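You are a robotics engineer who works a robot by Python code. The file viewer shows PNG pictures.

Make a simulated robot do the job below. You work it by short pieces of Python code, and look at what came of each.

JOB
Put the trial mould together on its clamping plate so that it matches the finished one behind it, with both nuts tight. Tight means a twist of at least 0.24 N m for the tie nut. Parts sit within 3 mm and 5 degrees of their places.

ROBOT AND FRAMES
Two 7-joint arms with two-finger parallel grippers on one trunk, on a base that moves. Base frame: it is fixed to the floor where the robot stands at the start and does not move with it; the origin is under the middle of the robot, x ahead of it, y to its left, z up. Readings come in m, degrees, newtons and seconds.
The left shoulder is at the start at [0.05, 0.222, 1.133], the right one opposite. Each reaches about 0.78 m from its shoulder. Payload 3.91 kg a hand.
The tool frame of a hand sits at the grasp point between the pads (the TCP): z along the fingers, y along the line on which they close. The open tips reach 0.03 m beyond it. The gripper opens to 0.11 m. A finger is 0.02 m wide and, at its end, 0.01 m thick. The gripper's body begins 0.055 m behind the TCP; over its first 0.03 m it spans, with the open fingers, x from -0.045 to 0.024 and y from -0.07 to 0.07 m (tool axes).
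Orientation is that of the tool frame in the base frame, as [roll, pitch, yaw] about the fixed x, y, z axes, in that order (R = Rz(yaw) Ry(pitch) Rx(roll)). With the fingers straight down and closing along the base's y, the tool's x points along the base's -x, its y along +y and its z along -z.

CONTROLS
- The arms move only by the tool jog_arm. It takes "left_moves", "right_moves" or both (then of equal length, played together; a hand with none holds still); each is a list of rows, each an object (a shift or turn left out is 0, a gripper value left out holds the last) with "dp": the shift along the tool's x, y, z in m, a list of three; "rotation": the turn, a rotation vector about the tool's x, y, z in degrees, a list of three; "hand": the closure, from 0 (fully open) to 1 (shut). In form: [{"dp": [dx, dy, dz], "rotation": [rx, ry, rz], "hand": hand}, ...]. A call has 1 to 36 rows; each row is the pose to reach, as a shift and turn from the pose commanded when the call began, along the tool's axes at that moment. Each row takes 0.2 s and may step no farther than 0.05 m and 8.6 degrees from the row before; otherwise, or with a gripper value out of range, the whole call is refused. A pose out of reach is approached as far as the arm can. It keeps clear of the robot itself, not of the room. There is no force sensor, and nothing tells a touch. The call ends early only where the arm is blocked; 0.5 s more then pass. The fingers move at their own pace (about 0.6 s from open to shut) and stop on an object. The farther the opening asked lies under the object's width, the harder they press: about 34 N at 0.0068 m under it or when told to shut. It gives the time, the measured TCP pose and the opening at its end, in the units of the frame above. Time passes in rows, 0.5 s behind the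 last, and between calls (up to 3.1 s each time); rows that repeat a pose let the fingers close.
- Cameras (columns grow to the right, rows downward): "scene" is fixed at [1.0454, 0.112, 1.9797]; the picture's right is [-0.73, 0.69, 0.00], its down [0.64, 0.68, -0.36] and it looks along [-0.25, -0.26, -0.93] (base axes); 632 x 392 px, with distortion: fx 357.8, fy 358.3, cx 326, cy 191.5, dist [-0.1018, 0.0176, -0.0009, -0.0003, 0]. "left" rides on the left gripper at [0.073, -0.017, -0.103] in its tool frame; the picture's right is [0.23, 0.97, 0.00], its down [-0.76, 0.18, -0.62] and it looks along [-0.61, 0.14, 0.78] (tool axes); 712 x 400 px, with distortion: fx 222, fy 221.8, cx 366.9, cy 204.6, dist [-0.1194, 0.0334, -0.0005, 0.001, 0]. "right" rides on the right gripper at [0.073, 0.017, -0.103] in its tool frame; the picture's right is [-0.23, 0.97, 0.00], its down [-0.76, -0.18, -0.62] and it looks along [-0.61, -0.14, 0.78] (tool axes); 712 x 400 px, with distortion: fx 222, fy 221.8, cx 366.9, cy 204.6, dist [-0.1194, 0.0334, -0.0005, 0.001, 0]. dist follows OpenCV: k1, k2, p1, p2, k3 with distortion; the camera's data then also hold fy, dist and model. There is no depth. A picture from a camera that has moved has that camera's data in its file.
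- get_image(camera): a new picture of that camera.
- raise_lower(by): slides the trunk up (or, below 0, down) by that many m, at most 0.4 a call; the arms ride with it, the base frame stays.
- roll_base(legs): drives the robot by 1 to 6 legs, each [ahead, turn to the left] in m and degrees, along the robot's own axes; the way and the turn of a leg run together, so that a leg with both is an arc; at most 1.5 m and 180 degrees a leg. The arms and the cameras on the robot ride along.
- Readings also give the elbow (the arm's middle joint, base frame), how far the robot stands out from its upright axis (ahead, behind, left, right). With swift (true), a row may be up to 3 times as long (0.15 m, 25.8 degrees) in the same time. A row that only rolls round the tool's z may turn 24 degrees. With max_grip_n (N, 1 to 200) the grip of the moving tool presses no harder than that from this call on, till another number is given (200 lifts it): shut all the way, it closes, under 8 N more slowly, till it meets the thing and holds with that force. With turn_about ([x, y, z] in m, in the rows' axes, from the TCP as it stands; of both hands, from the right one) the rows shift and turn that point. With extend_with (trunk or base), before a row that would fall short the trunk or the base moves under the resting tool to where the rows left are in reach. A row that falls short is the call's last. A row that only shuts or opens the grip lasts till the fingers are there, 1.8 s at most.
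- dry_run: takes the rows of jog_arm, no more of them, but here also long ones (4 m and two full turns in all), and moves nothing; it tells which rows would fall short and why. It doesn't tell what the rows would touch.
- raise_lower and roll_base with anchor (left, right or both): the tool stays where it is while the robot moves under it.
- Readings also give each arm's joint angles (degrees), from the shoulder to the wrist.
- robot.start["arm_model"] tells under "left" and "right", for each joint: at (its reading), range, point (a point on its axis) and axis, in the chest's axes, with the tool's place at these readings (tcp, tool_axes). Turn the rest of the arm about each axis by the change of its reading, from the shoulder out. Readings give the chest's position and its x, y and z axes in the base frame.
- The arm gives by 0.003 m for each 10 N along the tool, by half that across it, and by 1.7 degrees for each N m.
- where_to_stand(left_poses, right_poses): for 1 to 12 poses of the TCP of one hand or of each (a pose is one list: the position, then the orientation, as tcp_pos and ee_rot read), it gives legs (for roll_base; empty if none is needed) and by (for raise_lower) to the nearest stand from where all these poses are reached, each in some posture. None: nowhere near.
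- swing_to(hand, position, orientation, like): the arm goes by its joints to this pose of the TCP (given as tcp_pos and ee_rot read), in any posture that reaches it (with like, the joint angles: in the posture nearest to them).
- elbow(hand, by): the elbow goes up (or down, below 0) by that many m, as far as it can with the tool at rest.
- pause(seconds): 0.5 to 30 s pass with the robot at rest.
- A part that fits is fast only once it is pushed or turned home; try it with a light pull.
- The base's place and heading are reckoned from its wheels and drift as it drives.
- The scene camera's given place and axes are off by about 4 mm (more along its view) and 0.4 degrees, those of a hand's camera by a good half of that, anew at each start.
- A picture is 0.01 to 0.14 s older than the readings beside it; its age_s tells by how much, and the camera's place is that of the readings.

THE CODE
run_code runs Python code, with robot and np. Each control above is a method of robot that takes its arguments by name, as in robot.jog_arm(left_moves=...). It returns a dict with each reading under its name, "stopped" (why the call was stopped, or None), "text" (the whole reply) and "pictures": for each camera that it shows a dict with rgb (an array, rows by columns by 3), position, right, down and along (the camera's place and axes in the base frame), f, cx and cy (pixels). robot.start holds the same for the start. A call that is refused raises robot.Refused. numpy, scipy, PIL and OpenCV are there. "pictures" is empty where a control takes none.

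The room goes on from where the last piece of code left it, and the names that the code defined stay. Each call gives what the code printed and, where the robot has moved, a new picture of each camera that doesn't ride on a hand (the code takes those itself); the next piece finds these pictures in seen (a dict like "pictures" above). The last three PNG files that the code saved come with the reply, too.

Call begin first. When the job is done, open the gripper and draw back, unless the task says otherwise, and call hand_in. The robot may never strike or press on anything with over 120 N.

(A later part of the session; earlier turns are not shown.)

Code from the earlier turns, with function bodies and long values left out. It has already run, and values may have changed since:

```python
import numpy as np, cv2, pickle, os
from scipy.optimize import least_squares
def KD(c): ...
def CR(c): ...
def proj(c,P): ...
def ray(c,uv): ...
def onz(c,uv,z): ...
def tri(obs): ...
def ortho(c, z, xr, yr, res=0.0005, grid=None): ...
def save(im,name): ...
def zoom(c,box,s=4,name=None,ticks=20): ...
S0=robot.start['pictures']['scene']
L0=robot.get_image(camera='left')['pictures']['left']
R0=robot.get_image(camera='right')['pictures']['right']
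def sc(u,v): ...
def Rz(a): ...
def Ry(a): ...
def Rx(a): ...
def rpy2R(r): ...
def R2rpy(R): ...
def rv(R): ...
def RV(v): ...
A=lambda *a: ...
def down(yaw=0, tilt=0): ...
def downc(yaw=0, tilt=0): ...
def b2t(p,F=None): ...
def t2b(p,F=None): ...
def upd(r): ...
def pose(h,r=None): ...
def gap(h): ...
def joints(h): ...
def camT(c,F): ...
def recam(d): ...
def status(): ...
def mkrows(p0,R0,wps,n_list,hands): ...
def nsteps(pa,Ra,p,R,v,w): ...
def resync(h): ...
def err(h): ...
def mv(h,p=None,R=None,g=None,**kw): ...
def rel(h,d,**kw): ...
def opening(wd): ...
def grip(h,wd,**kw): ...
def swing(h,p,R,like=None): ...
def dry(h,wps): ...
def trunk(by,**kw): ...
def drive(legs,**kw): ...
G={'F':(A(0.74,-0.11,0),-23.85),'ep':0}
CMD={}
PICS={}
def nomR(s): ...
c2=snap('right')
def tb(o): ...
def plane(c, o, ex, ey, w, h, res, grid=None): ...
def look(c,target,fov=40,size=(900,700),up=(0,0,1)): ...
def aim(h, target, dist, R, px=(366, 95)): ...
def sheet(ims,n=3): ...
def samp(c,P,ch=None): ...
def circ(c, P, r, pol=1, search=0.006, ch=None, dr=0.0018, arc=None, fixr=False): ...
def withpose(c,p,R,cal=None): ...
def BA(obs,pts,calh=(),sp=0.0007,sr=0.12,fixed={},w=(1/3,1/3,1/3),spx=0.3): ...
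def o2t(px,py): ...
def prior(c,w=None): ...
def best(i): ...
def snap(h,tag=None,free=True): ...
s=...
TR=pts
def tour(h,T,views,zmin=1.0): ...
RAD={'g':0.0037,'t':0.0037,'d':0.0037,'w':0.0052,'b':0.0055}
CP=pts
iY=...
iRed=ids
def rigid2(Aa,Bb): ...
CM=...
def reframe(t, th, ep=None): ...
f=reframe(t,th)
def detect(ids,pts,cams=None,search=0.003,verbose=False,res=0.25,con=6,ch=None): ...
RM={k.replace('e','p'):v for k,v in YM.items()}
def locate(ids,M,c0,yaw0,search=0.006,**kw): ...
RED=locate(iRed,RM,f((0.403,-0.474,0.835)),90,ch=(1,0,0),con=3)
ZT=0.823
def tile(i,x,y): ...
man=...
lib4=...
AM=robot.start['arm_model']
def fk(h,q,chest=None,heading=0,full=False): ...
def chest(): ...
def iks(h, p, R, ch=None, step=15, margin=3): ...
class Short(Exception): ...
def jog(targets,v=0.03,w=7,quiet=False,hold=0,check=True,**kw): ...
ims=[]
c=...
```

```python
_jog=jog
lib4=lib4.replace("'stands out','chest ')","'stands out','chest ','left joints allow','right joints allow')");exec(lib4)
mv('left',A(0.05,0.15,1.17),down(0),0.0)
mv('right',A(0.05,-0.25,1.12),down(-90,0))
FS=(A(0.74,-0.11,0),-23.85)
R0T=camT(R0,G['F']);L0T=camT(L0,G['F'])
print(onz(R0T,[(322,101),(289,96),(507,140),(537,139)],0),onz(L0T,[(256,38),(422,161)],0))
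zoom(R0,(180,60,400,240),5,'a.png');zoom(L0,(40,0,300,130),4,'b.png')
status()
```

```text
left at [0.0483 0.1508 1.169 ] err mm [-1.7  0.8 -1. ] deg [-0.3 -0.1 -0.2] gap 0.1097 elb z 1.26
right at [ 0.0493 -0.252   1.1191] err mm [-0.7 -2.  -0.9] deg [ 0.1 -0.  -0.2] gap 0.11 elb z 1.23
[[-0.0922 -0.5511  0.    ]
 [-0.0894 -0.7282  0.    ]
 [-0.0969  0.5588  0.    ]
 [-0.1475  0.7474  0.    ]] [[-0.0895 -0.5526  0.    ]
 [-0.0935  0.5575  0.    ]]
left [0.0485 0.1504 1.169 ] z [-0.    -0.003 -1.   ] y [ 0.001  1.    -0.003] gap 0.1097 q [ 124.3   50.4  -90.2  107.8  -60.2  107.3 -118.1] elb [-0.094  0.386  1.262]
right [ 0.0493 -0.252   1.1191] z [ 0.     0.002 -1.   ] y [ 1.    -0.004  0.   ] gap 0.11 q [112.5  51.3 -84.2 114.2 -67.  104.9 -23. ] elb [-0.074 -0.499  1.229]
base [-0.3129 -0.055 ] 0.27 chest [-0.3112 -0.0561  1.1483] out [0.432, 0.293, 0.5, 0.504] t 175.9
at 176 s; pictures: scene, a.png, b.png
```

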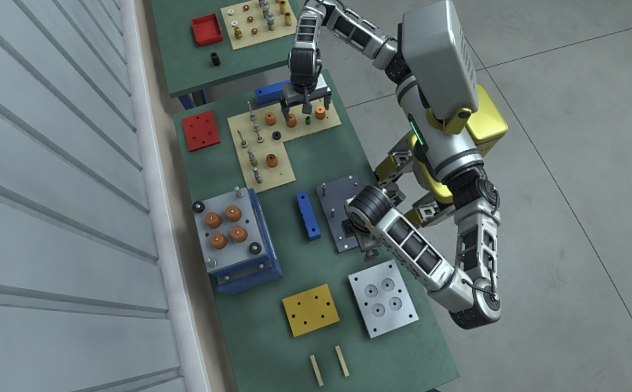

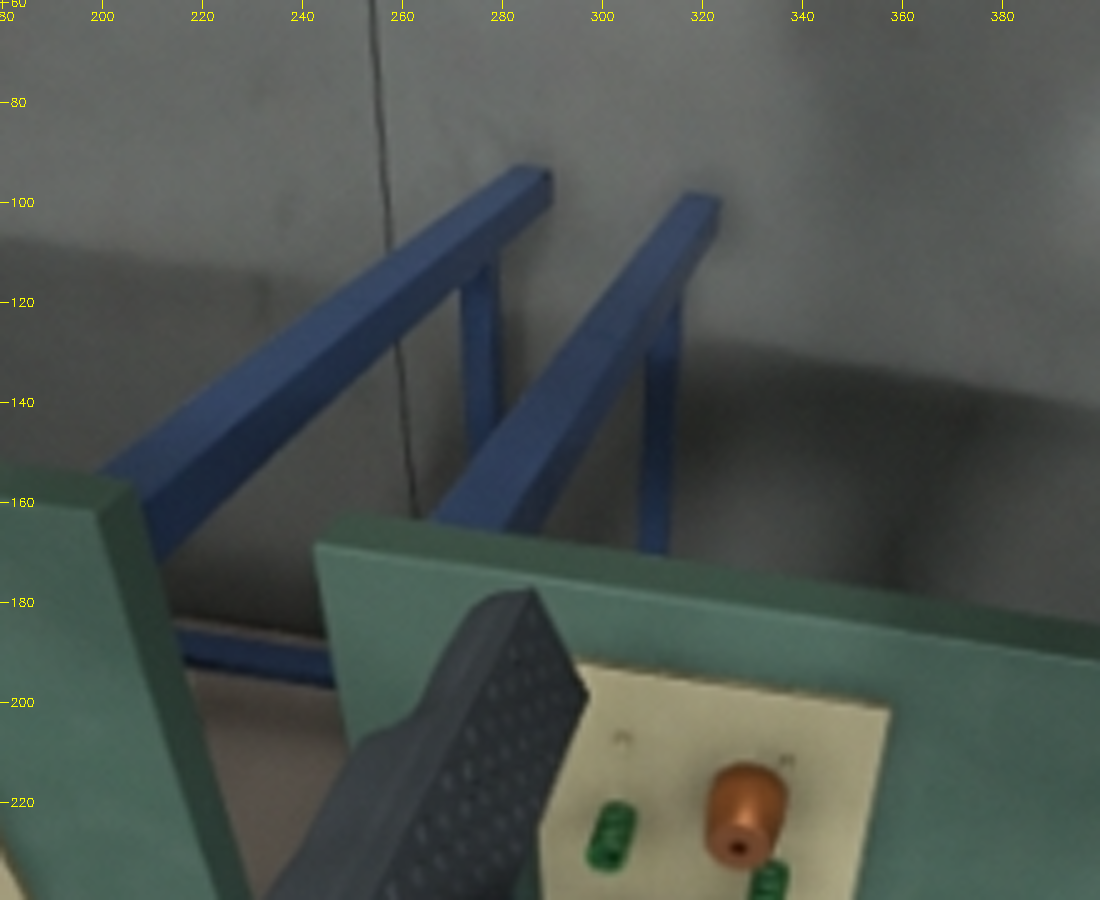

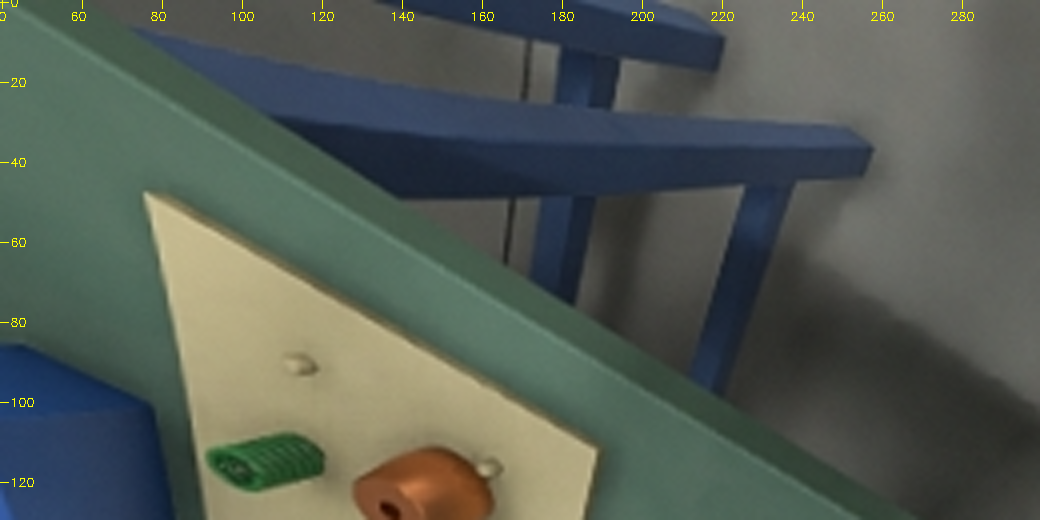

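```python
def basepose():
    b=G['r']['robot x, y, heading'];c=b2t(G['r']['chest position']);return c[:2],b[2]-G['F'][1]
jog({'left':(A(0.02,0.15,1.15),down(0),None),'right':(A(0.02,-0.27,1.15),down(-45),None)})
drive([[-0.31,0],[0,-40],[0.365,0],[0,39.7]]);status()
LM=dict(CM);LM.update({k:TR[k] for k in('bf','bn')});LM.update({k:CP[k] for k in('b1','b2')})
def register(ids,M,search=0.008,apply=True,**kw):
    t,th=A(0,0),0
    for it,s in enumerate((search,0.002,0.001)):
        src=[];dst=[]
        pts={k:Rz(th)@v+A(*t,0) for k,v in M.items()}
        for i,n,uv in detect(ids,pts,None,s,**kw):
            src.append(M[n]);dst.append(onz(best(i),[uv],M[n][2])[0])
        src=A(src);dst=A(dst);ok=np.ones(len(src),bool)
        d=(dst-src)[:,:2];ok=np.linalg.norm(d-np.median(d,0),axis=1)<(0.004 if it==0 else 0.02)
        for k in range(3):
            t,th,e=rigid2(src[ok],dst[ok]);e=np.linalg.norm((src@Rz(th).T-dst)[:,:2]+t,axis=1);ok=e<max(0.0015,2.5*np.median(e))
    print('register',t,'yaw %.2f'%th,'n',ok.sum(),'/',len(ok),'res %.2f'%(np.median(e)*1e3))
    if apply: reframe(t,th)
    return t,th
```

```text
left at [0.0206 0.1489 1.1487] err mm [ 0.6 -1.1 -1.3] deg [-0.2 -0.1 -0. ] gap 0.1097 elb z 1.26
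right at [ 0.0196 -0.2699  1.1506] err mm [-0.4  0.1  0.6] deg [-0.1 -0.1  0.4] gap 0.11 elb z 1.24
left [-0.0013 -0.0849  1.1486] z [ 0.002 -0.003 -1.   ] y [-0.003  1.    -0.003] gap 0.1097 q [ 125.6   53.9  -91.3  116.1  -58.3  104.6 -114. ] elb [-0.131  0.158  1.254]
right [-0.0008 -0.5057  1.1498] z [-0.002 -0.002 -1.   ] y [ 0.705  0.709 -0.003] gap 0.11 q [120.3  55.3 -84.7 116.2 -59.8 108.6 -68. ] elb [-0.118 -0.75   1.239]
base [-0.3329 -0.292 ] 0.27 chest [-0.3324 -0.2937  1.1431] out [0.389, 0.293, 0.511, 0.518] t 185.6
at 186 s; pictures: scene
```

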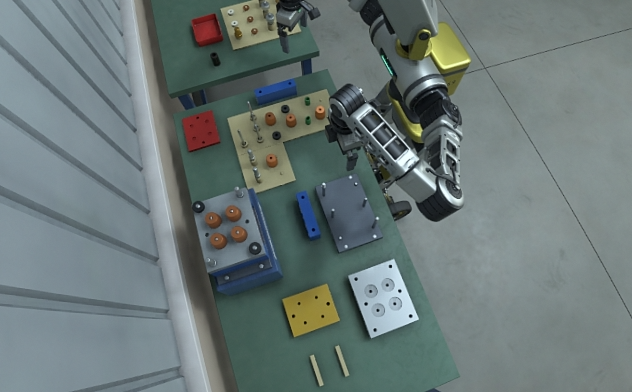

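```python
mv('right',A(0.0,-0.50,1.12),down(-135));mv('right',A(-0.12,-0.58,1.03),down(-200,0))
c=snap('right');save(c['rgb'],'b.png')
mv('left',A(0.0,0.0,1.06),down(0));c2=snap('left')
register([c2['id']],LM,0.012,apply=False,verbose=True)
s=snap('scene');zoom(s,(330,40,480,240),5,'a.png');status()
```

```text
right at [-0.0003 -0.4988  1.1199] err mm [-0.3  1.2 -0.1] deg [-0.3  0.  -0.2] gap 0.11 elb z 1.25
Traceback (most recent call last):
  File "code27", line 2, in <module>
    mv('right',A(0.0,-0.50,1.12),down(-135));mv('right',A(-0.12,-0.58,1.03),down(-200,0))
                                             ~~^^^^^^^^^^^^^^^^^^^^^^^^^^^^^^^^^^^^^^^^^^
Short: right hand would fall short: row 8, 9, 10 (row 8: joint 4 at its end (1 is at the shoulder); short by 0.006 m and 2.0 degrees; the last pose is in reach with the trunk moved by -0.1 m; with extend_with the robot looks for a place from which the rows are in reach)
at 189 s; pictures: scene
```

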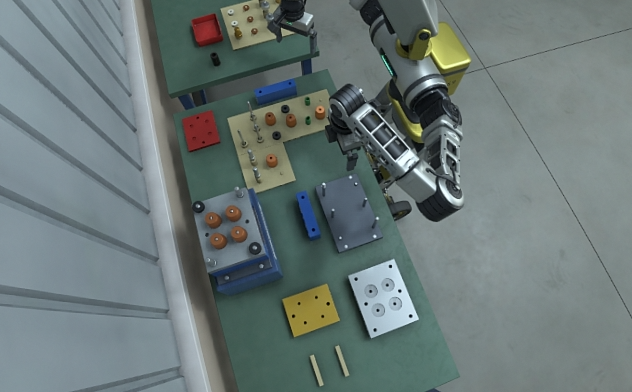

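```python
mv('right',A(-0.04,-0.58,1.10),down(-230,5))
c=snap('right');save(c['rgb'],'b.png');cw=c
mv('left',A(0.0,0.0,1.06),down(0));c2=snap('left')
register([c2['id']],LM,0.012,apply=False,verbose=True)
s=snap('scene');zoom(s,(330,40,480,240),5,'a.png');status()
```

```text
right at [-0.039  -0.5778  1.0999] err mm [ 1.   2.2 -0.1] deg [ 0.1 -0.1 -0.1] gap 0.11 elb z 1.21
left at [-0.0009  0.0006  1.0591] err mm [-0.9  0.6 -0.9] deg [-0.2 -0.   0.2] gap 0.1097 elb z 1.19
66  gF r4.1 gN r3.7 tN r3.9 dF r4.1 dN r3.7 w1 r5.5 w2 r5.3 w4 r5.2 b1 r5.5 b2 r5.3
66  gF r4.1 gN r3.7 tF r3.6 tN r3.9 dF r4.1 dN r3.7 w1 r5.5 w2 r5.3 w4 r5.2 b1 r5.5 b2 r5.3
66  gF r4.1 gN r3.7 tF r3.6 tN r3.9 dF r4.1 dN r3.7 w1 r5.5 w2 r5.3 w4 r5.2 b1 r5.5 b2 r5.3
register [-0.0026  0.0041] yaw 0.00 n 11 / 11 res 0.70
left [-0.0009  0.0006  1.0591] z [ 0.    -0.003 -1.   ] y [-0.003  1.    -0.003] gap 0.1097 q [ 115.    73.1  -95.7  124.   -73.5  100.8 -128.2] elb [-0.189  0.21   1.19 ]
right [-0.0386 -0.5787  1.1004] z [-0.056  0.067 -0.996] y [-0.766 -0.642 -0.   ] gap 0.11 q [ 135.    76.1 -106.9  126.1  -60.3  104.1  103.6] elb [-0.213 -0.799  1.206]
base [-0.3328 -0.292 ] 0.37 chest [-0.3337 -0.2934  1.1461] out [0.383, 0.293, 0.564, 0.572] t 193.3
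at 193 s; pictures: scene, b.png, a.png
```

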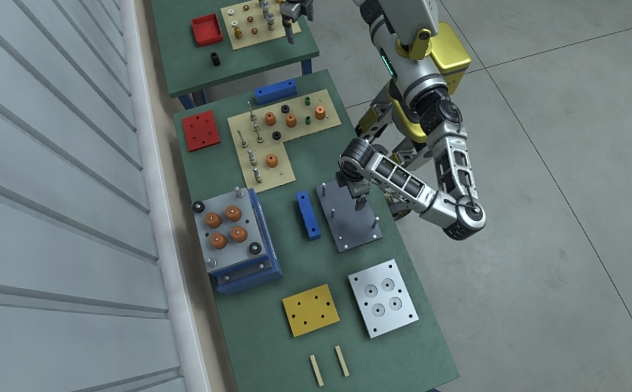

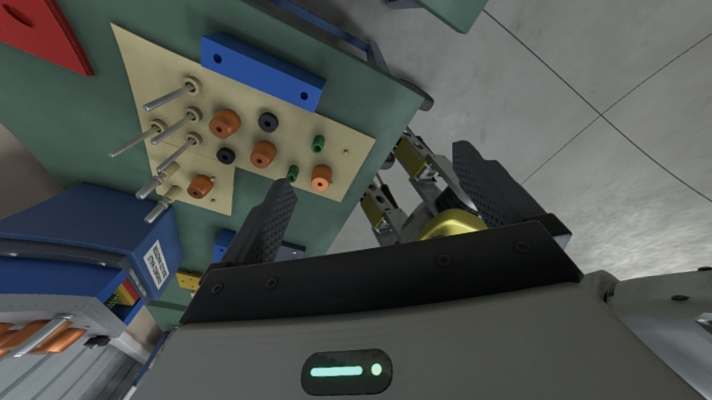

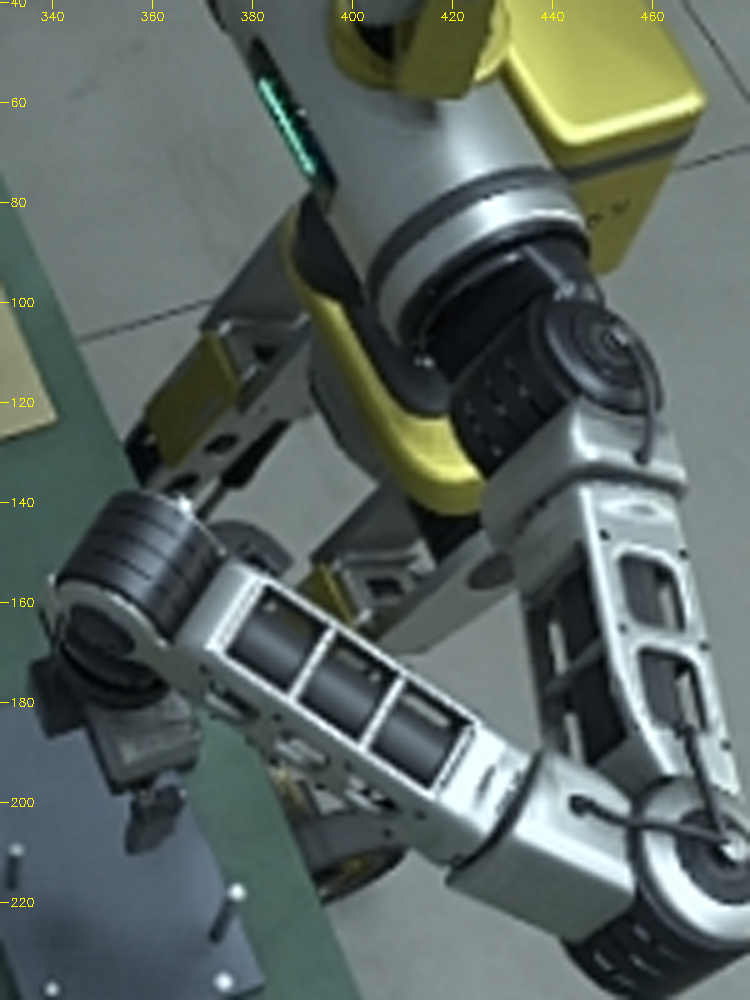

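```python
print(tri([(best(iRed[0]),(962-712,535-400)),(best(iRed[-1]),(346,156)),(camT(S0,FS),(169,93))]))
mv('right',A(0.05,-0.52,1.14),down(-180,0));mv('left',A(0.05,-0.02,1.14),down(90));mv('left',None,down(179))
drive([[0.08,0]]);trunk(-0.06);status()
mv('left',A(0.04,-0.02,1.07),downc(0));a=snap('left')
mv('right',A(0.10,-0.45,1.07),downc(0));b=snap('right')
register([a['id'],b['id']],LM,0.012,verbose=True)
save(sheet([a['rgb'],b['rgb']],1),'a.png')
```

```text
(array([ 0.508 , -0.7368,  0.7464]), [14.75, 7.88, 4.88])
right at [ 0.0505 -0.5192  1.1416] err mm [0.5 0.8 1.6] deg [-0.1 -0.   0.3] gap 0.11 elb z 1.26
left at [ 0.0496 -0.0201  1.1415] err mm [-0.4 -0.1  1.5] deg [-0.2  0.2  0.1] gap 0.1097 elb z 1.24
left at [ 0.0485 -0.0213  1.1399] err mm [-1.5 -1.3 -0.1] deg [-0.1  0.2  0.2] gap 0.1097 elb z 1.26
STOPPED stopped in leg 1: the robot was blocked (the scanner: something stands in the base's way); the commanded pose is now the measured one
left [ 0.1001 -0.02    1.0815] z [-0.004 -0.003 -1.   ] y [-0.02  -1.     0.003] gap 0.1097 q [ 134.4   57.3 -109.5  105.4  -62.5  101.8   45.5] elb [-0.108  0.169  1.204]
right [ 0.0992 -0.519   1.0814] z [-0.002  0.    -1.   ] y [-0.004 -1.     0.   ] gap 0.11 q [ 129.7   52.5 -103.   106.8  -61.8  101.3   54.9] elb [-0.076 -0.736  1.208]
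base [-0.2821 -0.2926] 0.37 chest [-0.283  -0.2925  1.0836] out [0.486, 0.293, 0.531, 0.513] t 206.2
left at [ 0.0414 -0.0205  1.069 ] err mm [ 1.4 -0.5 -1. ] deg [-0.2 -0.1 -0.1] gap 0.1097 elb z 1.18
right at [ 0.0999 -0.4497  1.0708] err mm [-0.1  0.3  0.8] deg [-0.1  0.1 -0.1] gap 0.11 elb z 1.22
67  gF r3.7 gN r3.3 tF r3.6 dF r3.7 dN r3.5 w1 r5.1 w2 r5.2 w4 r5.2 bn r5.3 b1 r5.5 b2 r5.5
68  gN r4.0 tF r3.7 dF r4.0 w2 r5.2 w4 r5.2 bf r5.5 bn r5.4 b1 r5.3 b2 r5.3
67  gF r3.7 gN r3.3 tF r4.3 dF r3.7 dN r3.5 w1 r5.1 w2 r5.2 w4 r5.2 bn r5.2 b1 r5.5 b2 r5.5
68  gN r4.0 tF r3.7 dF r4.0 w2 r5.2 w4 r5.2 bf r5.5 bn r5.4 b1 r5.3 b2 r5.3
67  gF r3.7 gN r3.3 tF r4.3 dF r3.7 dN r3.5 w1 r5.1 w2 r5.2 w4 r5.2 b1 r5.5 b2 r5.5
68  tF r3.7 w2 r5.2 w4 r5.2 bf r5.5 bn r5.4 b1 r5.3 b2 r5.3
register [-0.0039  0.0037] yaw 0.07 n 17 / 17 res 0.63
at 208 s; pictures: scene, a.png
```

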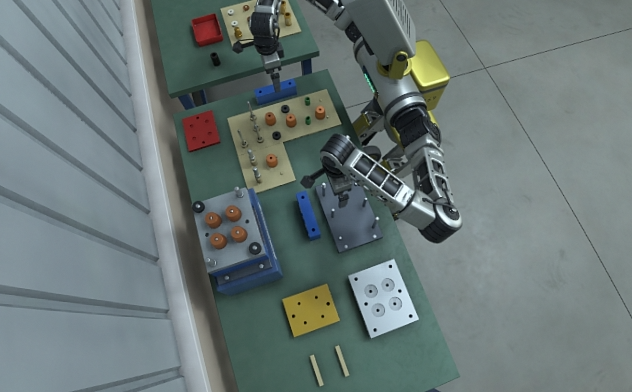

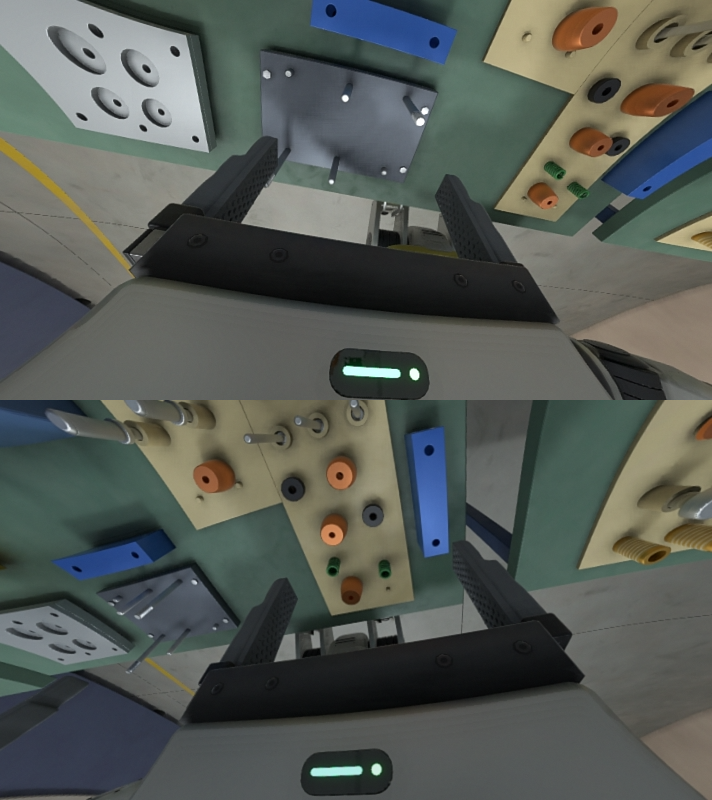

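```python
mv('right',A(0.10,-0.42,1.15),downc(0));mv('right',A(0.10,-0.36,1.17),downc(90,88))
mv('left',A(0.10,-0.14,1.05),downc(0),0.0)
c=snap('right');p,R=pose('left');status()
def gridim(im,n):
    for k in range(0,im.shape[0],n):
        for j in range(0,im.shape[1],n): cv2.drawMarker(im,(j,k),(255,255,0),0,6,1)
    return im
im1=gridim(plane(c,p+R@A(-0.12,0,-0.26),R[:,0],R[:,2],0.24,0.30,0.0004),50)
save(c['rgb'],'b.png')
mv('left',A(0.10,-0.14,1.05),down(90),0.0)
c=snap('right');p,R=pose('left')
im2=gridim(plane(c,p+R@A(0,0.12,-0.26),-R[:,1],R[:,2],0.24,0.30,0.0004),50)
save(np.hstack([im1,im2]),'a.png')
```

```text
right at [ 0.0985 -0.4203  1.1501] err mm [-1.5 -0.3  0.1] deg [ 0.  -0.1  0.3] gap 0.11 elb z 1.26
right at [ 0.1003 -0.3589  1.1695] err mm [ 0.3  1.1 -0.5] deg [ 0.  -0.1  0.1] gap 0.11 elb z 1.06
left at [ 0.1014 -0.1413  1.0502] err mm [ 1.4 -1.3  0.2] deg [-0.1  0.1 -0.3] gap 0.1097 elb z 1.23
left [ 0.1014 -0.1413  1.0502] z [-0.002 -0.002 -1.   ] y [-0.005 -1.     0.002] gap 0.1097 q [ 128.7   41.  -106.8  108.9  -59.8   90.4   63.2] elb [-0.045  0.109  1.231]
right [ 0.1005 -0.3588  1.1695] z [ 0.     0.999 -0.038] y [ 1.    -0.     0.001] gap 0.11 q [ 78.6  58.4 -57.3 116.4 -29.4  40.4 -49.4] elb [-0.057 -0.762  1.06 ]
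base [-0.2785 -0.296 ] 0.29 chest [-0.2802 -0.2959  1.0847] out [0.483, 0.293, 0.469, 0.538] t 214.4
left at [ 0.0996 -0.1397  1.0493] err mm [-0.4  0.3 -0.7] deg [0.2 0.  0.1] gap 0.1097 elb z 1.20
at 217 s; pictures: scene, b.png, a.png
```

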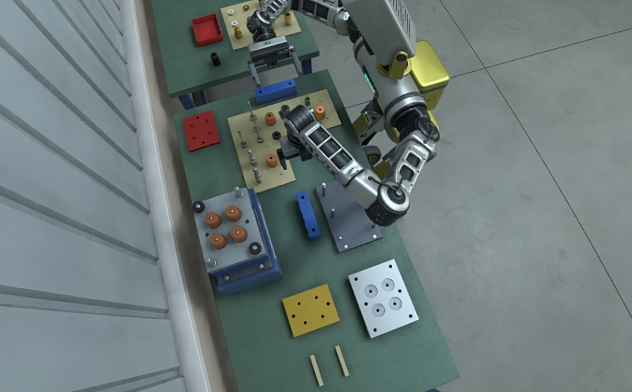

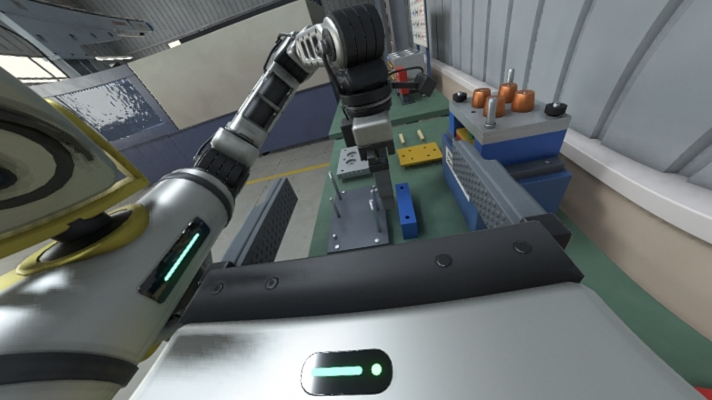

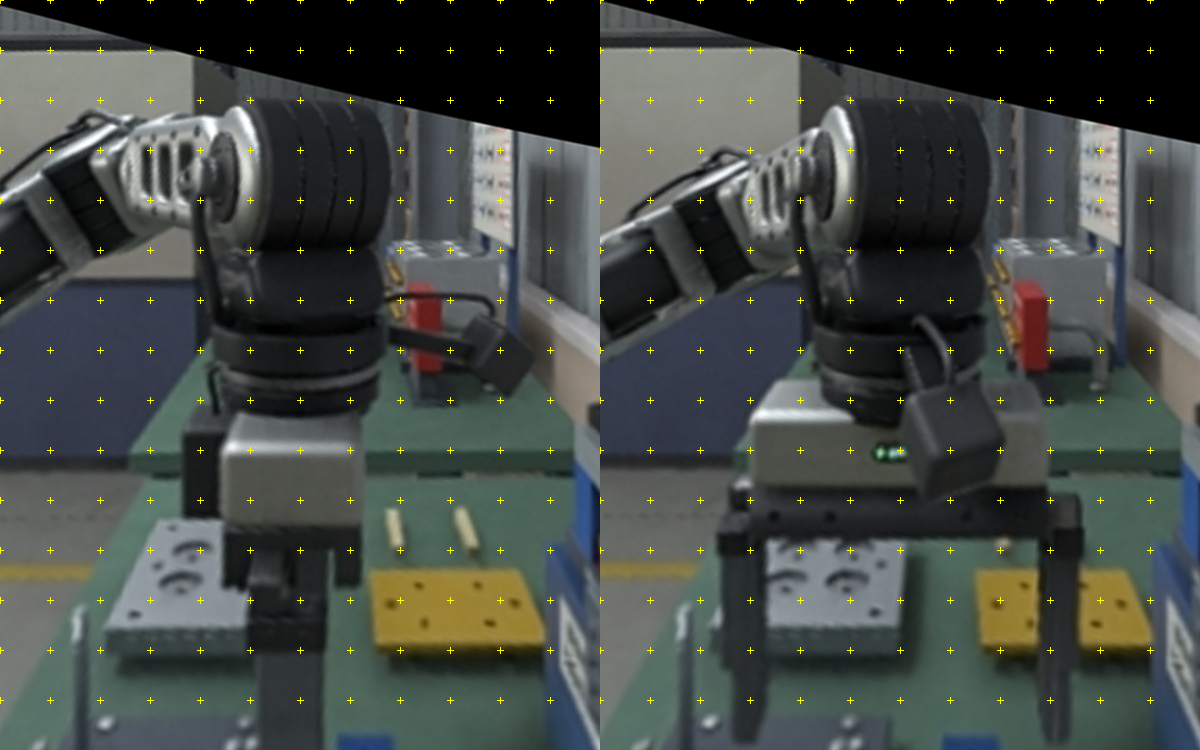

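```python
for z in(0.823,0.85,0.88):
    print(z,onz(best(iRed[0]),[(250,135),(110,0)],z)[:,:2].ravel(),onz(b,[(550,10),(520,160)],z)[:,:2].ravel(),onz(best(38),[(918-712,1010-800),(790-712,850-800)],z)[:,:2].ravel())
mv('left',A(0.08,-0.08,1.10),downc(0))
mv('right',A(0.12,-0.48,1.10),downc(0))
mv('right',A(0.30,-0.50,1.04),downc(0,27),1.0)
mv('right',A(0.39,-0.50,0.96),downc(0,27),1.0);c=snap('right');status()
save(c['rgb'],'a.png')
RED=locate([c['id']]+iRed,RM,RED[0],90,ch=(1,0,0),con=3)
```

```text
0.823 [ 0.4082 -0.6428  0.2118 -0.655 ] [ 0.1584 -0.7041 -0.0578 -0.703 ] [ 0.2374 -0.845  -0.0661 -0.7076]
0.85 [ 0.3868 -0.6219  0.2081 -0.6329] [ 0.1599 -0.686  -0.0396 -0.685 ] [ 0.2043 -0.802  -0.0695 -0.6781]
0.88 [ 0.363  -0.5986  0.204  -0.6084] [ 0.1615 -0.6659 -0.0194 -0.665 ] [ 0.1674 -0.7542 -0.0732 -0.6453]
left at [ 0.0795 -0.0811  1.0992] err mm [-0.5 -1.1 -0.8] deg [-0.2 -0.3  0.2] gap 0.1097 elb z 1.23
right at [ 0.1206 -0.4809  1.1012] err mm [ 0.6 -0.9  1.2] deg [-0.1  0.  -0. ] gap 0.11 elb z 1.22
right at [ 0.3015 -0.4988  1.0411] err mm [1.5 1.2 1.1] deg [-0.  -0.   0.1] gap 0.0 elb z 1.18
right at [ 0.39   -0.4992  0.9637] err mm [0.  0.8 3.7] deg [ 0.   0.1 -0. ] gap 0.0 elb z 1.13
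left [ 0.079  -0.0809  1.0989] z [ 0.003 -0.003 -1.   ] y [-0.    -1.     0.003] gap 0.1097 q [ 135.6   51.2 -104.8  109.2  -56.6  100.8   57.2] elb [-0.087  0.148  1.224]
right [ 0.39   -0.4992  0.9637] z [ 0.452 -0.    -0.892] y [-0. -1. -0.] gap 0.0 q [ 101.3   25.3 -103.2   56.5  -91.3   65.8   33.3] elb [ 0.043 -0.626  1.134]
base [-0.2785 -0.296 ] 0.29 chest [-0.2807 -0.2967  1.0832] out [0.706, 0.293, 0.509, 0.4] t 227.6
BA px median 0.04 max 0.16 cost 3.4
71  h0 r5.4 h1 r5.2 p1 r7.3 p2 r7.4 p3 r7.4
59  h0 r5.4 h1 r5.0 p0 r7.3 p1 r7.1 p2 r7.3 p3 r7.2
60  h0 r5.4 h1 r5.2 p0 r7.4 p1 r7.3 p2 r7.2 p3 r7.2
61  h0 r5.4 h1 r5.3 p0 r7.4 p1 r7.4 p2 r7.3 p3 r7.3
BA px median 0.04 max 0.16 cost 3.4
centre [ 0.4068 -0.4825] yaw 89.78 z [0.8323 0.8323 0.8326 0.8323 0.8323 0.8321] res [0.26 0.22 0.32 0.13 0.23 0.25]
at 228 s; pictures: scene, a.png
```

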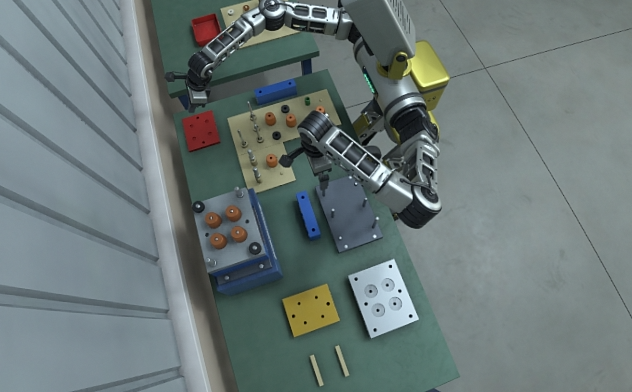

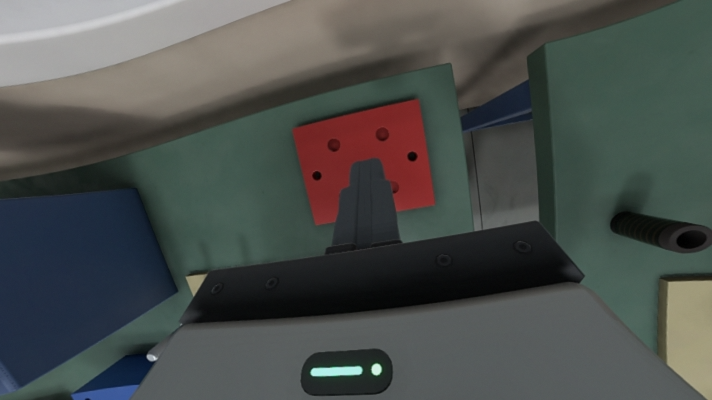

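```python
print(tri([(c,(546,44)),(best(iRed[-1]),(346,156)),(camT(S0,FS),(169,93))]))
print(tri([(c,(452,64)),(best(iRed[-1]),(371,140)),(best(iRed[0]),(297,157))]))
print(tri([(c,(690,238)),(best(iRed[-1]),(240,182)),(best(iRed[0]),(91,115))]))
```

```text
(array([ 0.5127, -0.7354,  0.7705]), [3.83, 3.95, 1.82])
(array([ 0.5016, -0.6014,  0.8126]), [3.73, 1.02, 1.1])
(array([ 0.28  , -0.7852,  0.8634]), [14.86, 2.52, 1.5])
at 228 s; pictures: none, as the robot has not moved
```

```python
def meas(h,c=None):
    c=c or snap(h,free=False);return c['p'],c['R']
def tipat(P,R,loc): return A(P)-R@A(loc)
R=downc(0,27)
P=tipat((0.397,-0.575,0.85),R,(-0.01,0,0.03))
mv('right',P+A(0,0,0.04),R);mv('right',P,R,hold=2)
for z in(0.832,0.828,0.825,0.823,0.821,0.819,0.817):
    mv('right',tipat((0.397,-0.575,z),R,(-0.01,0,0.03)),R,v=0.005,quiet=True,hold=1)
    p,Rm=meas('right');print(z,(p+Rm@A(-0.01,0,0.03)).round(4),rv(Rm@R.T).round(2))
mv('right',tipat((0.397,-0.575,0.828),R,(-0.01,0,0.03)),R)
c=snap('right');save(c['rgb'],'a.png')
```

```text
right at [ 0.3928 -0.5768  0.9227] err mm [ 0.5 -1.8  1.4] deg [ 0.1 -0.   0. ] gap 0.0 elb z 1.11
right at [ 0.3938 -0.5753  0.8804] err mm [ 1.5 -0.3 -0.9] deg [-0.   0.  -0.1] gap 0.0 elb z 1.09
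0.832 [ 0.3995 -0.5736  0.8325] [-0.   -0.03 -0.1 ]
0.828 [ 0.3986 -0.575   0.8293] [-0.01 -0.01 -0.09]
0.825 [ 0.3979 -0.5747  0.826 ] [-0.03 -0.02 -0.06]
0.823 [ 0.3977 -0.5737  0.8245] [ 0.   -0.03 -0.08]
0.821 [ 0.3977 -0.5744  0.8223] [ 0.01 -0.05 -0.06]
0.819 [ 0.3992 -0.5739  0.8204] [ 0.01 -0.02 -0.08]
0.817 [ 0.3994 -0.5737  0.8205] [ 0.09 -0.12  0.07]
right at [ 0.3933 -0.5738  0.8603] err mm [1.  1.2 1. ] deg [-0.   0.1  0.1] gap 0.0 elb z 1.08
at 235 s; pictures: scene, a.png
```

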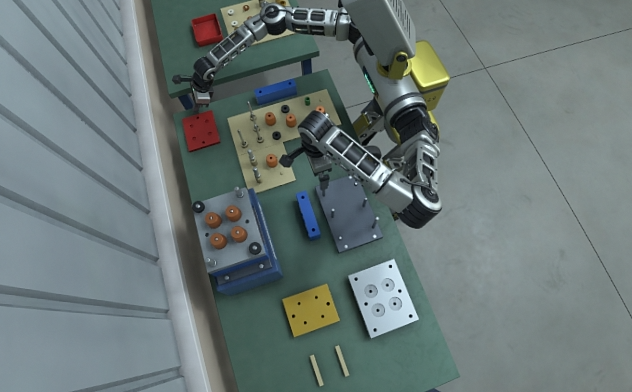

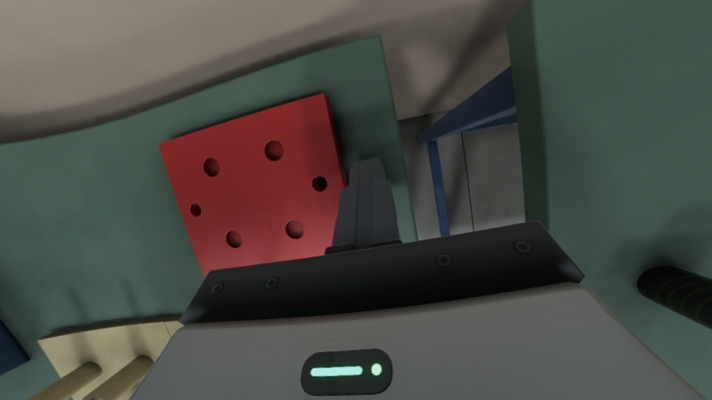

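```python
loc=(-0.01,0,0.03)
mv('right',tipat((0.400,-0.572,0.822),R,loc),R,v=0.005)
mv('right',tipat((0.400,-0.55,0.822),R,loc),R,v=0.004)
a=snap('right',free=False)
mv('right',tipat((0.400,-0.50,0.822),R,loc),R,v=0.006)
b=snap('right',free=False)
save(sheet([a['rgb'],b['rgb']],1),'a.png');status()
```

```text
right at [ 0.397  -0.5711  0.8541] err mm [1.7 0.9 0.8] deg [ 0.   0.1 -0. ] gap 0.0 elb z 1.07
right at [ 0.3982 -0.5516  0.8545] err mm [ 2.9 -1.6  1.2] deg [-0.  -0.2 -0.1] gap 0.0 elb z 1.08
right at [ 0.396  -0.5002  0.8538] err mm [ 0.7 -0.2  0.5] deg [-0.1  0.1 -0.2] gap 0.0 elb z 1.08
left [ 0.0786 -0.0815  1.0982] z [ 0.003 -0.003 -1.   ] y [-0.    -1.     0.003] gap 0.1097 q [ 134.9   51.7 -105.2  110.3  -57.3   99.8   57.5] elb [-0.089  0.146  1.226]
right [ 0.396  -0.5002  0.8538] z [ 0.452 -0.003 -0.892] y [-0.003 -1.     0.002] gap 0.0 q [  89.    23.5 -104.3   52.6  -97.3   54.8   35.1] elb [ 0.052 -0.617  1.082]
base [-0.2785 -0.296 ] 0.29 chest [-0.2796 -0.2967  1.0896] out [0.712, 0.293, 0.511, 0.391] t 239.2
at 239 s; pictures: scene, a.png
```

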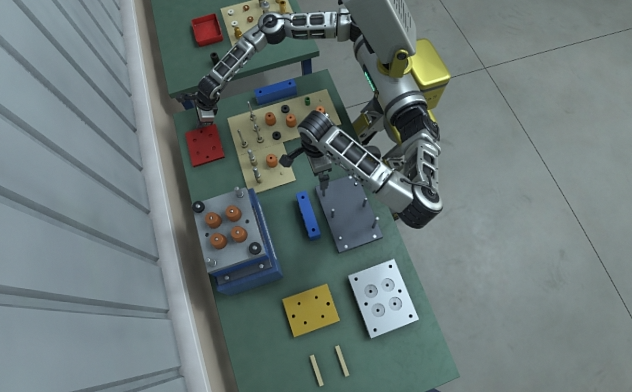

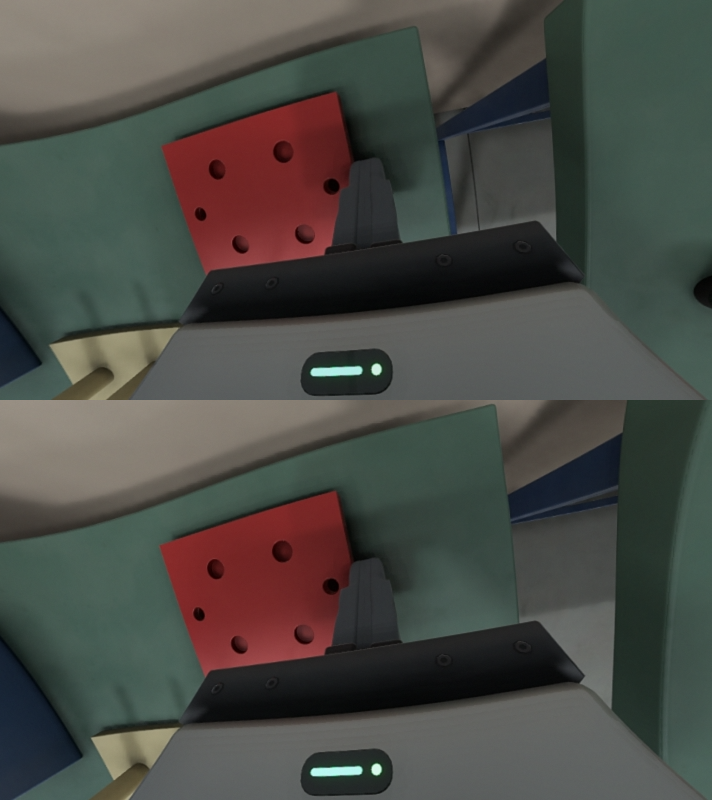

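```python
mv('right',tipat((0.400,-0.435,0.822),R,loc),R,v=0.006)
mv('right',tipat((0.400,-0.439,0.822),R,loc),R,v=0.006)
def pnp(cs,M,c0,R0,search=0.004,flat=False,verbose=False,**kw):
    # pose of a plate (model M on its top face) from pictures with fixed camera poses
    if isinstance(cs,dict): cs=[cs]
    c0=A(c0).copy()
    for it,s in enumerate((search,0.0015,0.0008)):
        obs=[]
        for c in cs:
            for n,v in M.items():
                f=circ(c,c0+R0@v,RAD[n[0]],1,s,dr=0.0015,ch=kw.get('ch'))
                if f and f['res']<0.25 and f['con']>kw.get('con',4) and abs(f['r']-RAD[n[0]])<0.0008: obs.append((c,n,f['uv']))
        if len(obs)<(2 if flat else 3): print('pnp: too few',[o[1] for o in obs]);return None
        def ap(x): return (c0+A(x[0],x[1],0)/1e3,Rz(x[5])@R0) if flat else (c0+x[:3]/1e3,RV(x[3:])@R0)
        def fun(x):
            p,Rr=ap(x);return np.r_[np.concatenate([proj(c,p+Rr@M[n])[0]-uv for c,n,uv in obs]),x[:3]*0.003,x[3:]*0.01]
        s_=least_squares(fun,np.zeros(6),loss='cauchy',f_scale=0.7);c0,R0=ap(s_.x)
    if verbose: print('pnp',c0,'rpy',R2rpy(R0).round(2),[o[1] for o in obs],'px %.2f'%np.abs(s_.fun[:-6]).max())
    return c0,R0
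c=snap('right');RP=pnp(c,RM,(0.407,-0.352,0.8323),Rz(90),0.008,flat=True,verbose=True,ch=(1,0,0))
pnp(c,RM,*RP,verbose=True,ch=(1,0,0))
Rl=downc(0,30)
PL=tipat((0.400,RP[0][1]+0.073+0.01+0.02,0.822),Rl,loc)
print(dry('left',[(A(0.25,-0.2,1.06),Rl),(PL+A(0,0,0.15),Rl),(PL,Rl)]))
for o in iks('left',PL,Rl)[:3]:print(o)
save(c['rgb'],'a.png')
```

```text
right at [ 0.3971 -0.4358  0.8525] err mm [ 1.8 -0.8 -0.8] deg [-0.1  0.1 -0.2] gap 0.0 elb z 1.08
right at [ 0.3955 -0.4375  0.8528] err mm [ 0.2  1.5 -0.5] deg [ 0.   0.1 -0. ] gap 0.0 elb z 1.08
pnp [ 0.4047 -0.3529  0.8323] rpy [ 0.    0.   90.07] ['h0', 'h1', 'p0', 'p1', 'p2', 'p3'] px 0.40
pnp [ 0.4048 -0.3535  0.8332] rpy [-0.11  0.04 90.06] ['h0', 'h1', 'p0', 'p1', 'p2', 'p3'] px 0.14
every row is in reach
(24.663656250997178, array([  83.,    2.,  -92.,   41., -114.,   61.,   46.]), array([ 0.065, -0.084,  1.052]), array([ 0.299, -0.25 ,  1.017]))
(24.658317732936066, array([  81.,    2.,  -88.,   41., -118.,   62.,   45.]), array([ 0.064, -0.084,  1.046]), array([ 0.299, -0.25 ,  1.017]))
(24.328348735320912, array([  78.,    1.,  -79.,   41.,   55.,  -65., -136.]), array([ 0.062, -0.086,  1.033]), array([ 0.299, -0.25 ,  1.018]))
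at 242 s; pictures: scene, a.png
```

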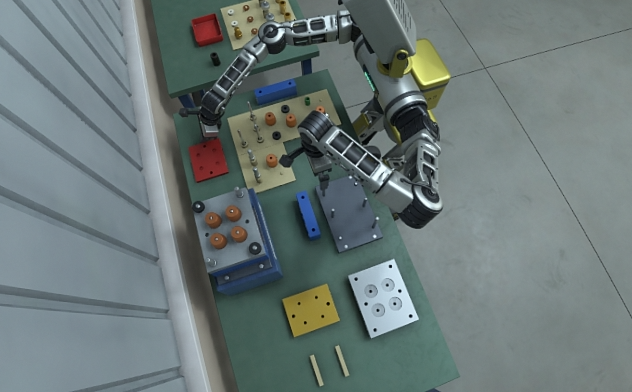

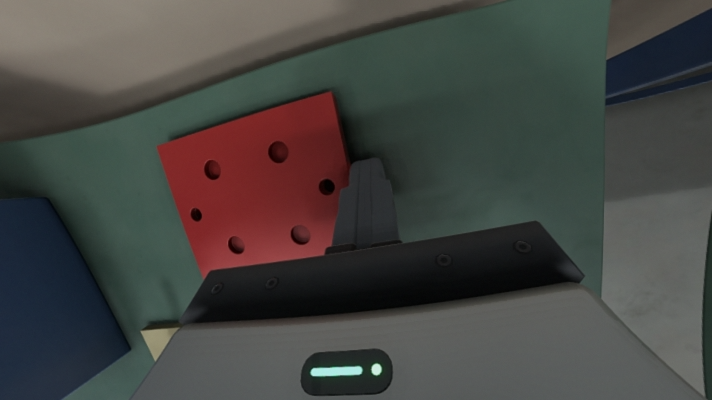

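```python
Rl=downc(0,32)
mv('left',A(0.22,-0.22,1.07),Rl,1.0)
PL=tipat((0.400,-0.258,0.822),Rl,loc)
mv('left',PL+A(0,0,0.17),Rl,v=0.02);mv('left',PL+A(0,0,0.06),Rl,v=0.015);status()
c=snap('left');pnp(c,RM,*RP,verbose=True,ch=(1,0,0));pnp(c,RM,*RP,flat=True,verbose=True,ch=(1,0,0))
save(c['rgb'],'a.png')
```

```text
left at [ 0.2209 -0.2218  1.0702] err mm [ 0.9 -1.8  0.2] deg [0.2 0.3 0.2] gap 0.0 elb z 1.25
left at [ 0.3919 -0.2581  1.0229] err mm [-0.6 -0.1  0.2] deg [-0.  -0.   0.2] gap 0.0 elb z 1.17
left at [ 0.3922 -0.2588  0.9123] err mm [-0.4 -0.8 -0.4] deg [ 0.  -0.2  0.1] gap 0.0 elb z 1.12
left [ 0.3922 -0.2588  0.9123] z [ 0.533  0.001 -0.846] y [ 0.002 -1.    -0.   ] gap 0.0 q [  97.1    0.9 -112.9   45.8  -93.6   56.5   51.1] elb [ 0.065 -0.086  1.12 ]
right [ 0.3956 -0.4379  0.8529] z [ 0.452 -0.001 -0.892] y [-0.002 -1.    -0.   ] gap 0.0 q [  88.7   15.5 -104.3   49.3  -98.7   56.3   40.2] elb [ 0.063 -0.579  1.079]
base [-0.2785 -0.296 ] 0.29 chest [-0.279  -0.2968  1.0905] out [0.713, 0.293, 0.293, 0.353] t 248.4
pnp [ 0.4049 -0.3525  0.836 ] rpy [-0.08  0.11 89.95] ['h0', 'h1', 'p0', 'p1', 'p2', 'p3'] px 0.22
pnp [ 0.405  -0.3542  0.8323] rpy [ 0.    0.   89.98] ['h0', 'h1', 'p0', 'p1', 'p2', 'p3'] px 1.22
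at 248 s; pictures: scene, a.png
```

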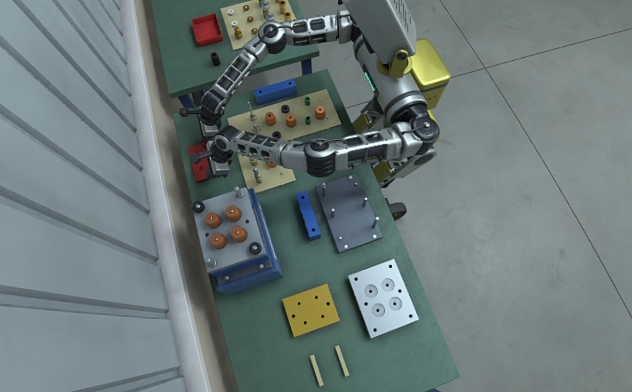

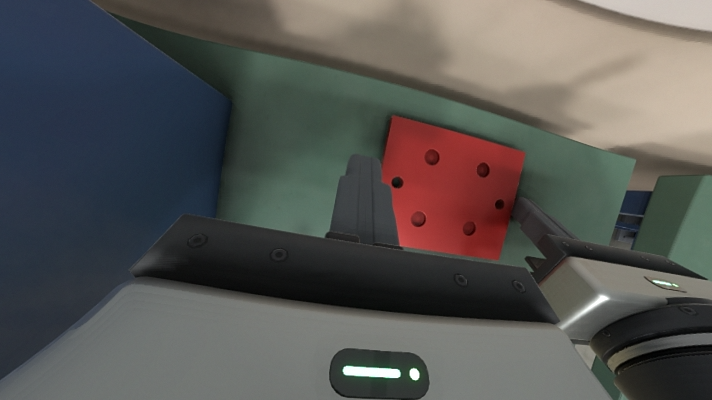

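```python
mv('left',tipat((0.400,-0.258,0.835),Rl,loc),Rl,v=0.01)
for z in(0.828,0.826,0.824,0.822,0.820,0.818):
    mv('left',tipat((0.400,-0.258,z),Rl,loc),Rl,v=0.005,quiet=True,hold=1)
    c=snap('left',free=False);p,Rm=c['p'],c['R'];q=pnp(c,RM,RP[0]+A(0,0,0.002),RP[1],ch=(1,0,0))
    print(z,(p+Rm@A(loc)).round(4),'corner above plate top',round((p+Rm@A(loc))[2]-q[0][2],4),q[0])
mv('left',tipat((0.400,-0.258,0.825),Rl,loc),Rl)
c=snap('right',free=False);q=pnp(c,RM,*RP,ch=(1,0,0));print('right',c['p']+c['R']@A(loc),q[0])
```

```text
left at [ 0.3929 -0.2578  0.8647] err mm [ 0.3  0.2 -1. ] deg [ 0.  -0.2  0.1] gap 0.0 elb z 1.10
0.828 [ 0.4005 -0.2587  0.8273] corner above plate top -0.0081 [ 0.4052 -0.3528  0.8354]
0.826 [ 0.4009 -0.2588  0.8255] corner above plate top -0.0104 [ 0.4057 -0.3528  0.8359]
0.824 [ 0.4009 -0.2589  0.8236] corner above plate top -0.0114 [ 0.4057 -0.353   0.835 ]
0.822 [ 0.3997 -0.2583  0.8219] corner above plate top -0.0133 [ 0.4054 -0.353   0.8352]
0.82 [ 0.4007 -0.2585  0.8208] corner above plate top -0.0149 [ 0.4061 -0.3529  0.8357]
0.818 [ 0.4009 -0.2582  0.8202] corner above plate top -0.0148 [ 0.4063 -0.3527  0.835 ]
left at [ 0.3915 -0.2567  0.854 ] err mm [-1.1  1.3 -1.7] deg [0.1 0.1 0.2] gap 0.0 elb z 1.09
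right [ 0.4019 -0.4382  0.8218] [ 0.4061 -0.3532  0.8328]
at 254 s; pictures: scene
```

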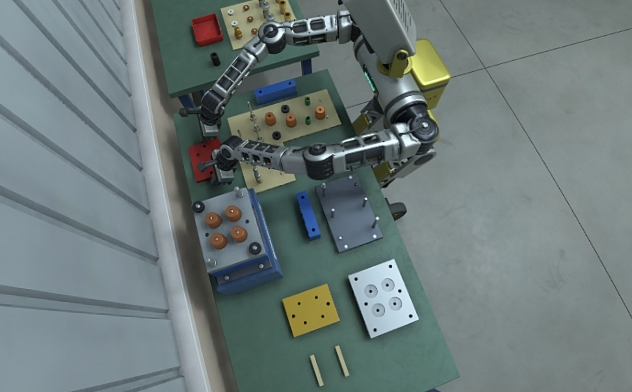

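```python
def both(d=(0,0,0),sq=0,rot=None,about=None,ax=None,**kw):
    tg={}
    axv=CMD['left'][0]-CMD['right'][0] if ax is None else A(ax);axv=axv*A(1,1,0);axv/=np.linalg.norm(axv)
    for h,s in(('left',1),('right',-1)):
        p,Rr=CMD[h];p=p-s*sq*axv
        if rot is not None:
            Q=RV(rot);p=A(about)+Q@(p-A(about));Rr=Q@Rr
        tg[h]=(p+A(d),Rr,None)
    return jog(tg,**kw)
def look2(M,P,search=0.006,**kw):
    out=[]
    for h in('left','right'):
        c=snap(h,free=False);PICS['last'+h]=c
        q=pnp(c,M,*P,search,**kw)
        if q: print(h,'plate',q[0],R2rpy(q[1]).round(2),'in tool',(c['R'].T@(q[0]-c['p'])).round(4),'defl',((c['p']-CMD[h][0])*1e3).round(1),rv(c['R']@CMD[h][1].T).round(1));out.append(q)
    if out: return np.mean([q[0] for q in out],0),out[-1][1]
RL=Rx(-0.7)@downc(0,32);RR=Rx(0.7)@downc(0,27)
jog({'left':(tipat((0.400,-0.268,0.8228),RL,loc),RL,None),'right':(tipat((0.399,-0.438,0.8218),RR,loc),RR,None)},v=0.004)
both(sq=0.006,v=0.002,hold=1)
RP=look2(RM,(A(0.4055,-0.353,0.834),RP[1]),ch=(1,0,0))
both((0,0,0.006),v=0.002,hold=1)
RP=look2(RM,(RP[0]+A(0,0,0.004),RP[1]),ch=(1,0,0))
save(sheet([PICS['lastleft']['rgb'],PICS['lastright']['rgb']],1),'a.png')
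```

```text
left at [ 0.3923 -0.2671  0.8526] err mm [-0.3  0.6 -0.9] deg [0.2 0.1 0.2] gap 0.0 elb z 1.09
right at [ 0.3945 -0.4385  0.8528] err mm [ 0.2 -0.1 -0.3] deg [-0.3 -0.3  0. ] gap 0.0 elb z 1.08
left at [ 0.393  -0.271   0.8527] err mm [ 0.3  2.6 -0.8] deg [0.5 0.2 0.4] gap 0.0 elb z 1.08
right at [ 0.395  -0.4351  0.8538] err mm [ 0.7 -2.7  0.7] deg [-0.6 -0.1 -0.3] gap 0.0 elb z 1.08
left plate [ 0.4058 -0.3522  0.8355] [ 0.08  0.13 89.92] in tool [0.0007 0.082  0.0215] defl [ 0.5  3.4 -0.4] [0.5 0.1 0.4]
right plate [ 0.4061 -0.3525  0.8333] [-0.13  0.05 89.83] in tool [-0.0004 -0.082   0.0226] defl [ 1.6 -2.1  0.4] [-0.6 -0.1 -0.3]
left at [ 0.3934 -0.2702  0.8564] err mm [ 0.7  3.4 -3.1] deg [0.7 0.3 0.3] gap 0.0 elb z 1.08
right at [ 0.3949 -0.4354  0.8555] err mm [ 0.6 -3.  -3.6] deg [-0.9  0.  -0.4] gap 0.0 elb z 1.08
left plate [ 0.4059 -0.352   0.8387] [ 0.21 -0.   89.48] in tool [0.0006 0.0819 0.021 ] defl [ 1.3  3.4 -3.3] [0.7 0.3 0.3]
right plate [ 0.4063 -0.353   0.836 ] [-0.05  0.11 89.53] in tool [-0.     -0.0819  0.0223] defl [ 1.4 -2.4 -2.9] [-0.8  0.  -0.4]
at 257 s; pictures: scene, a.png
```

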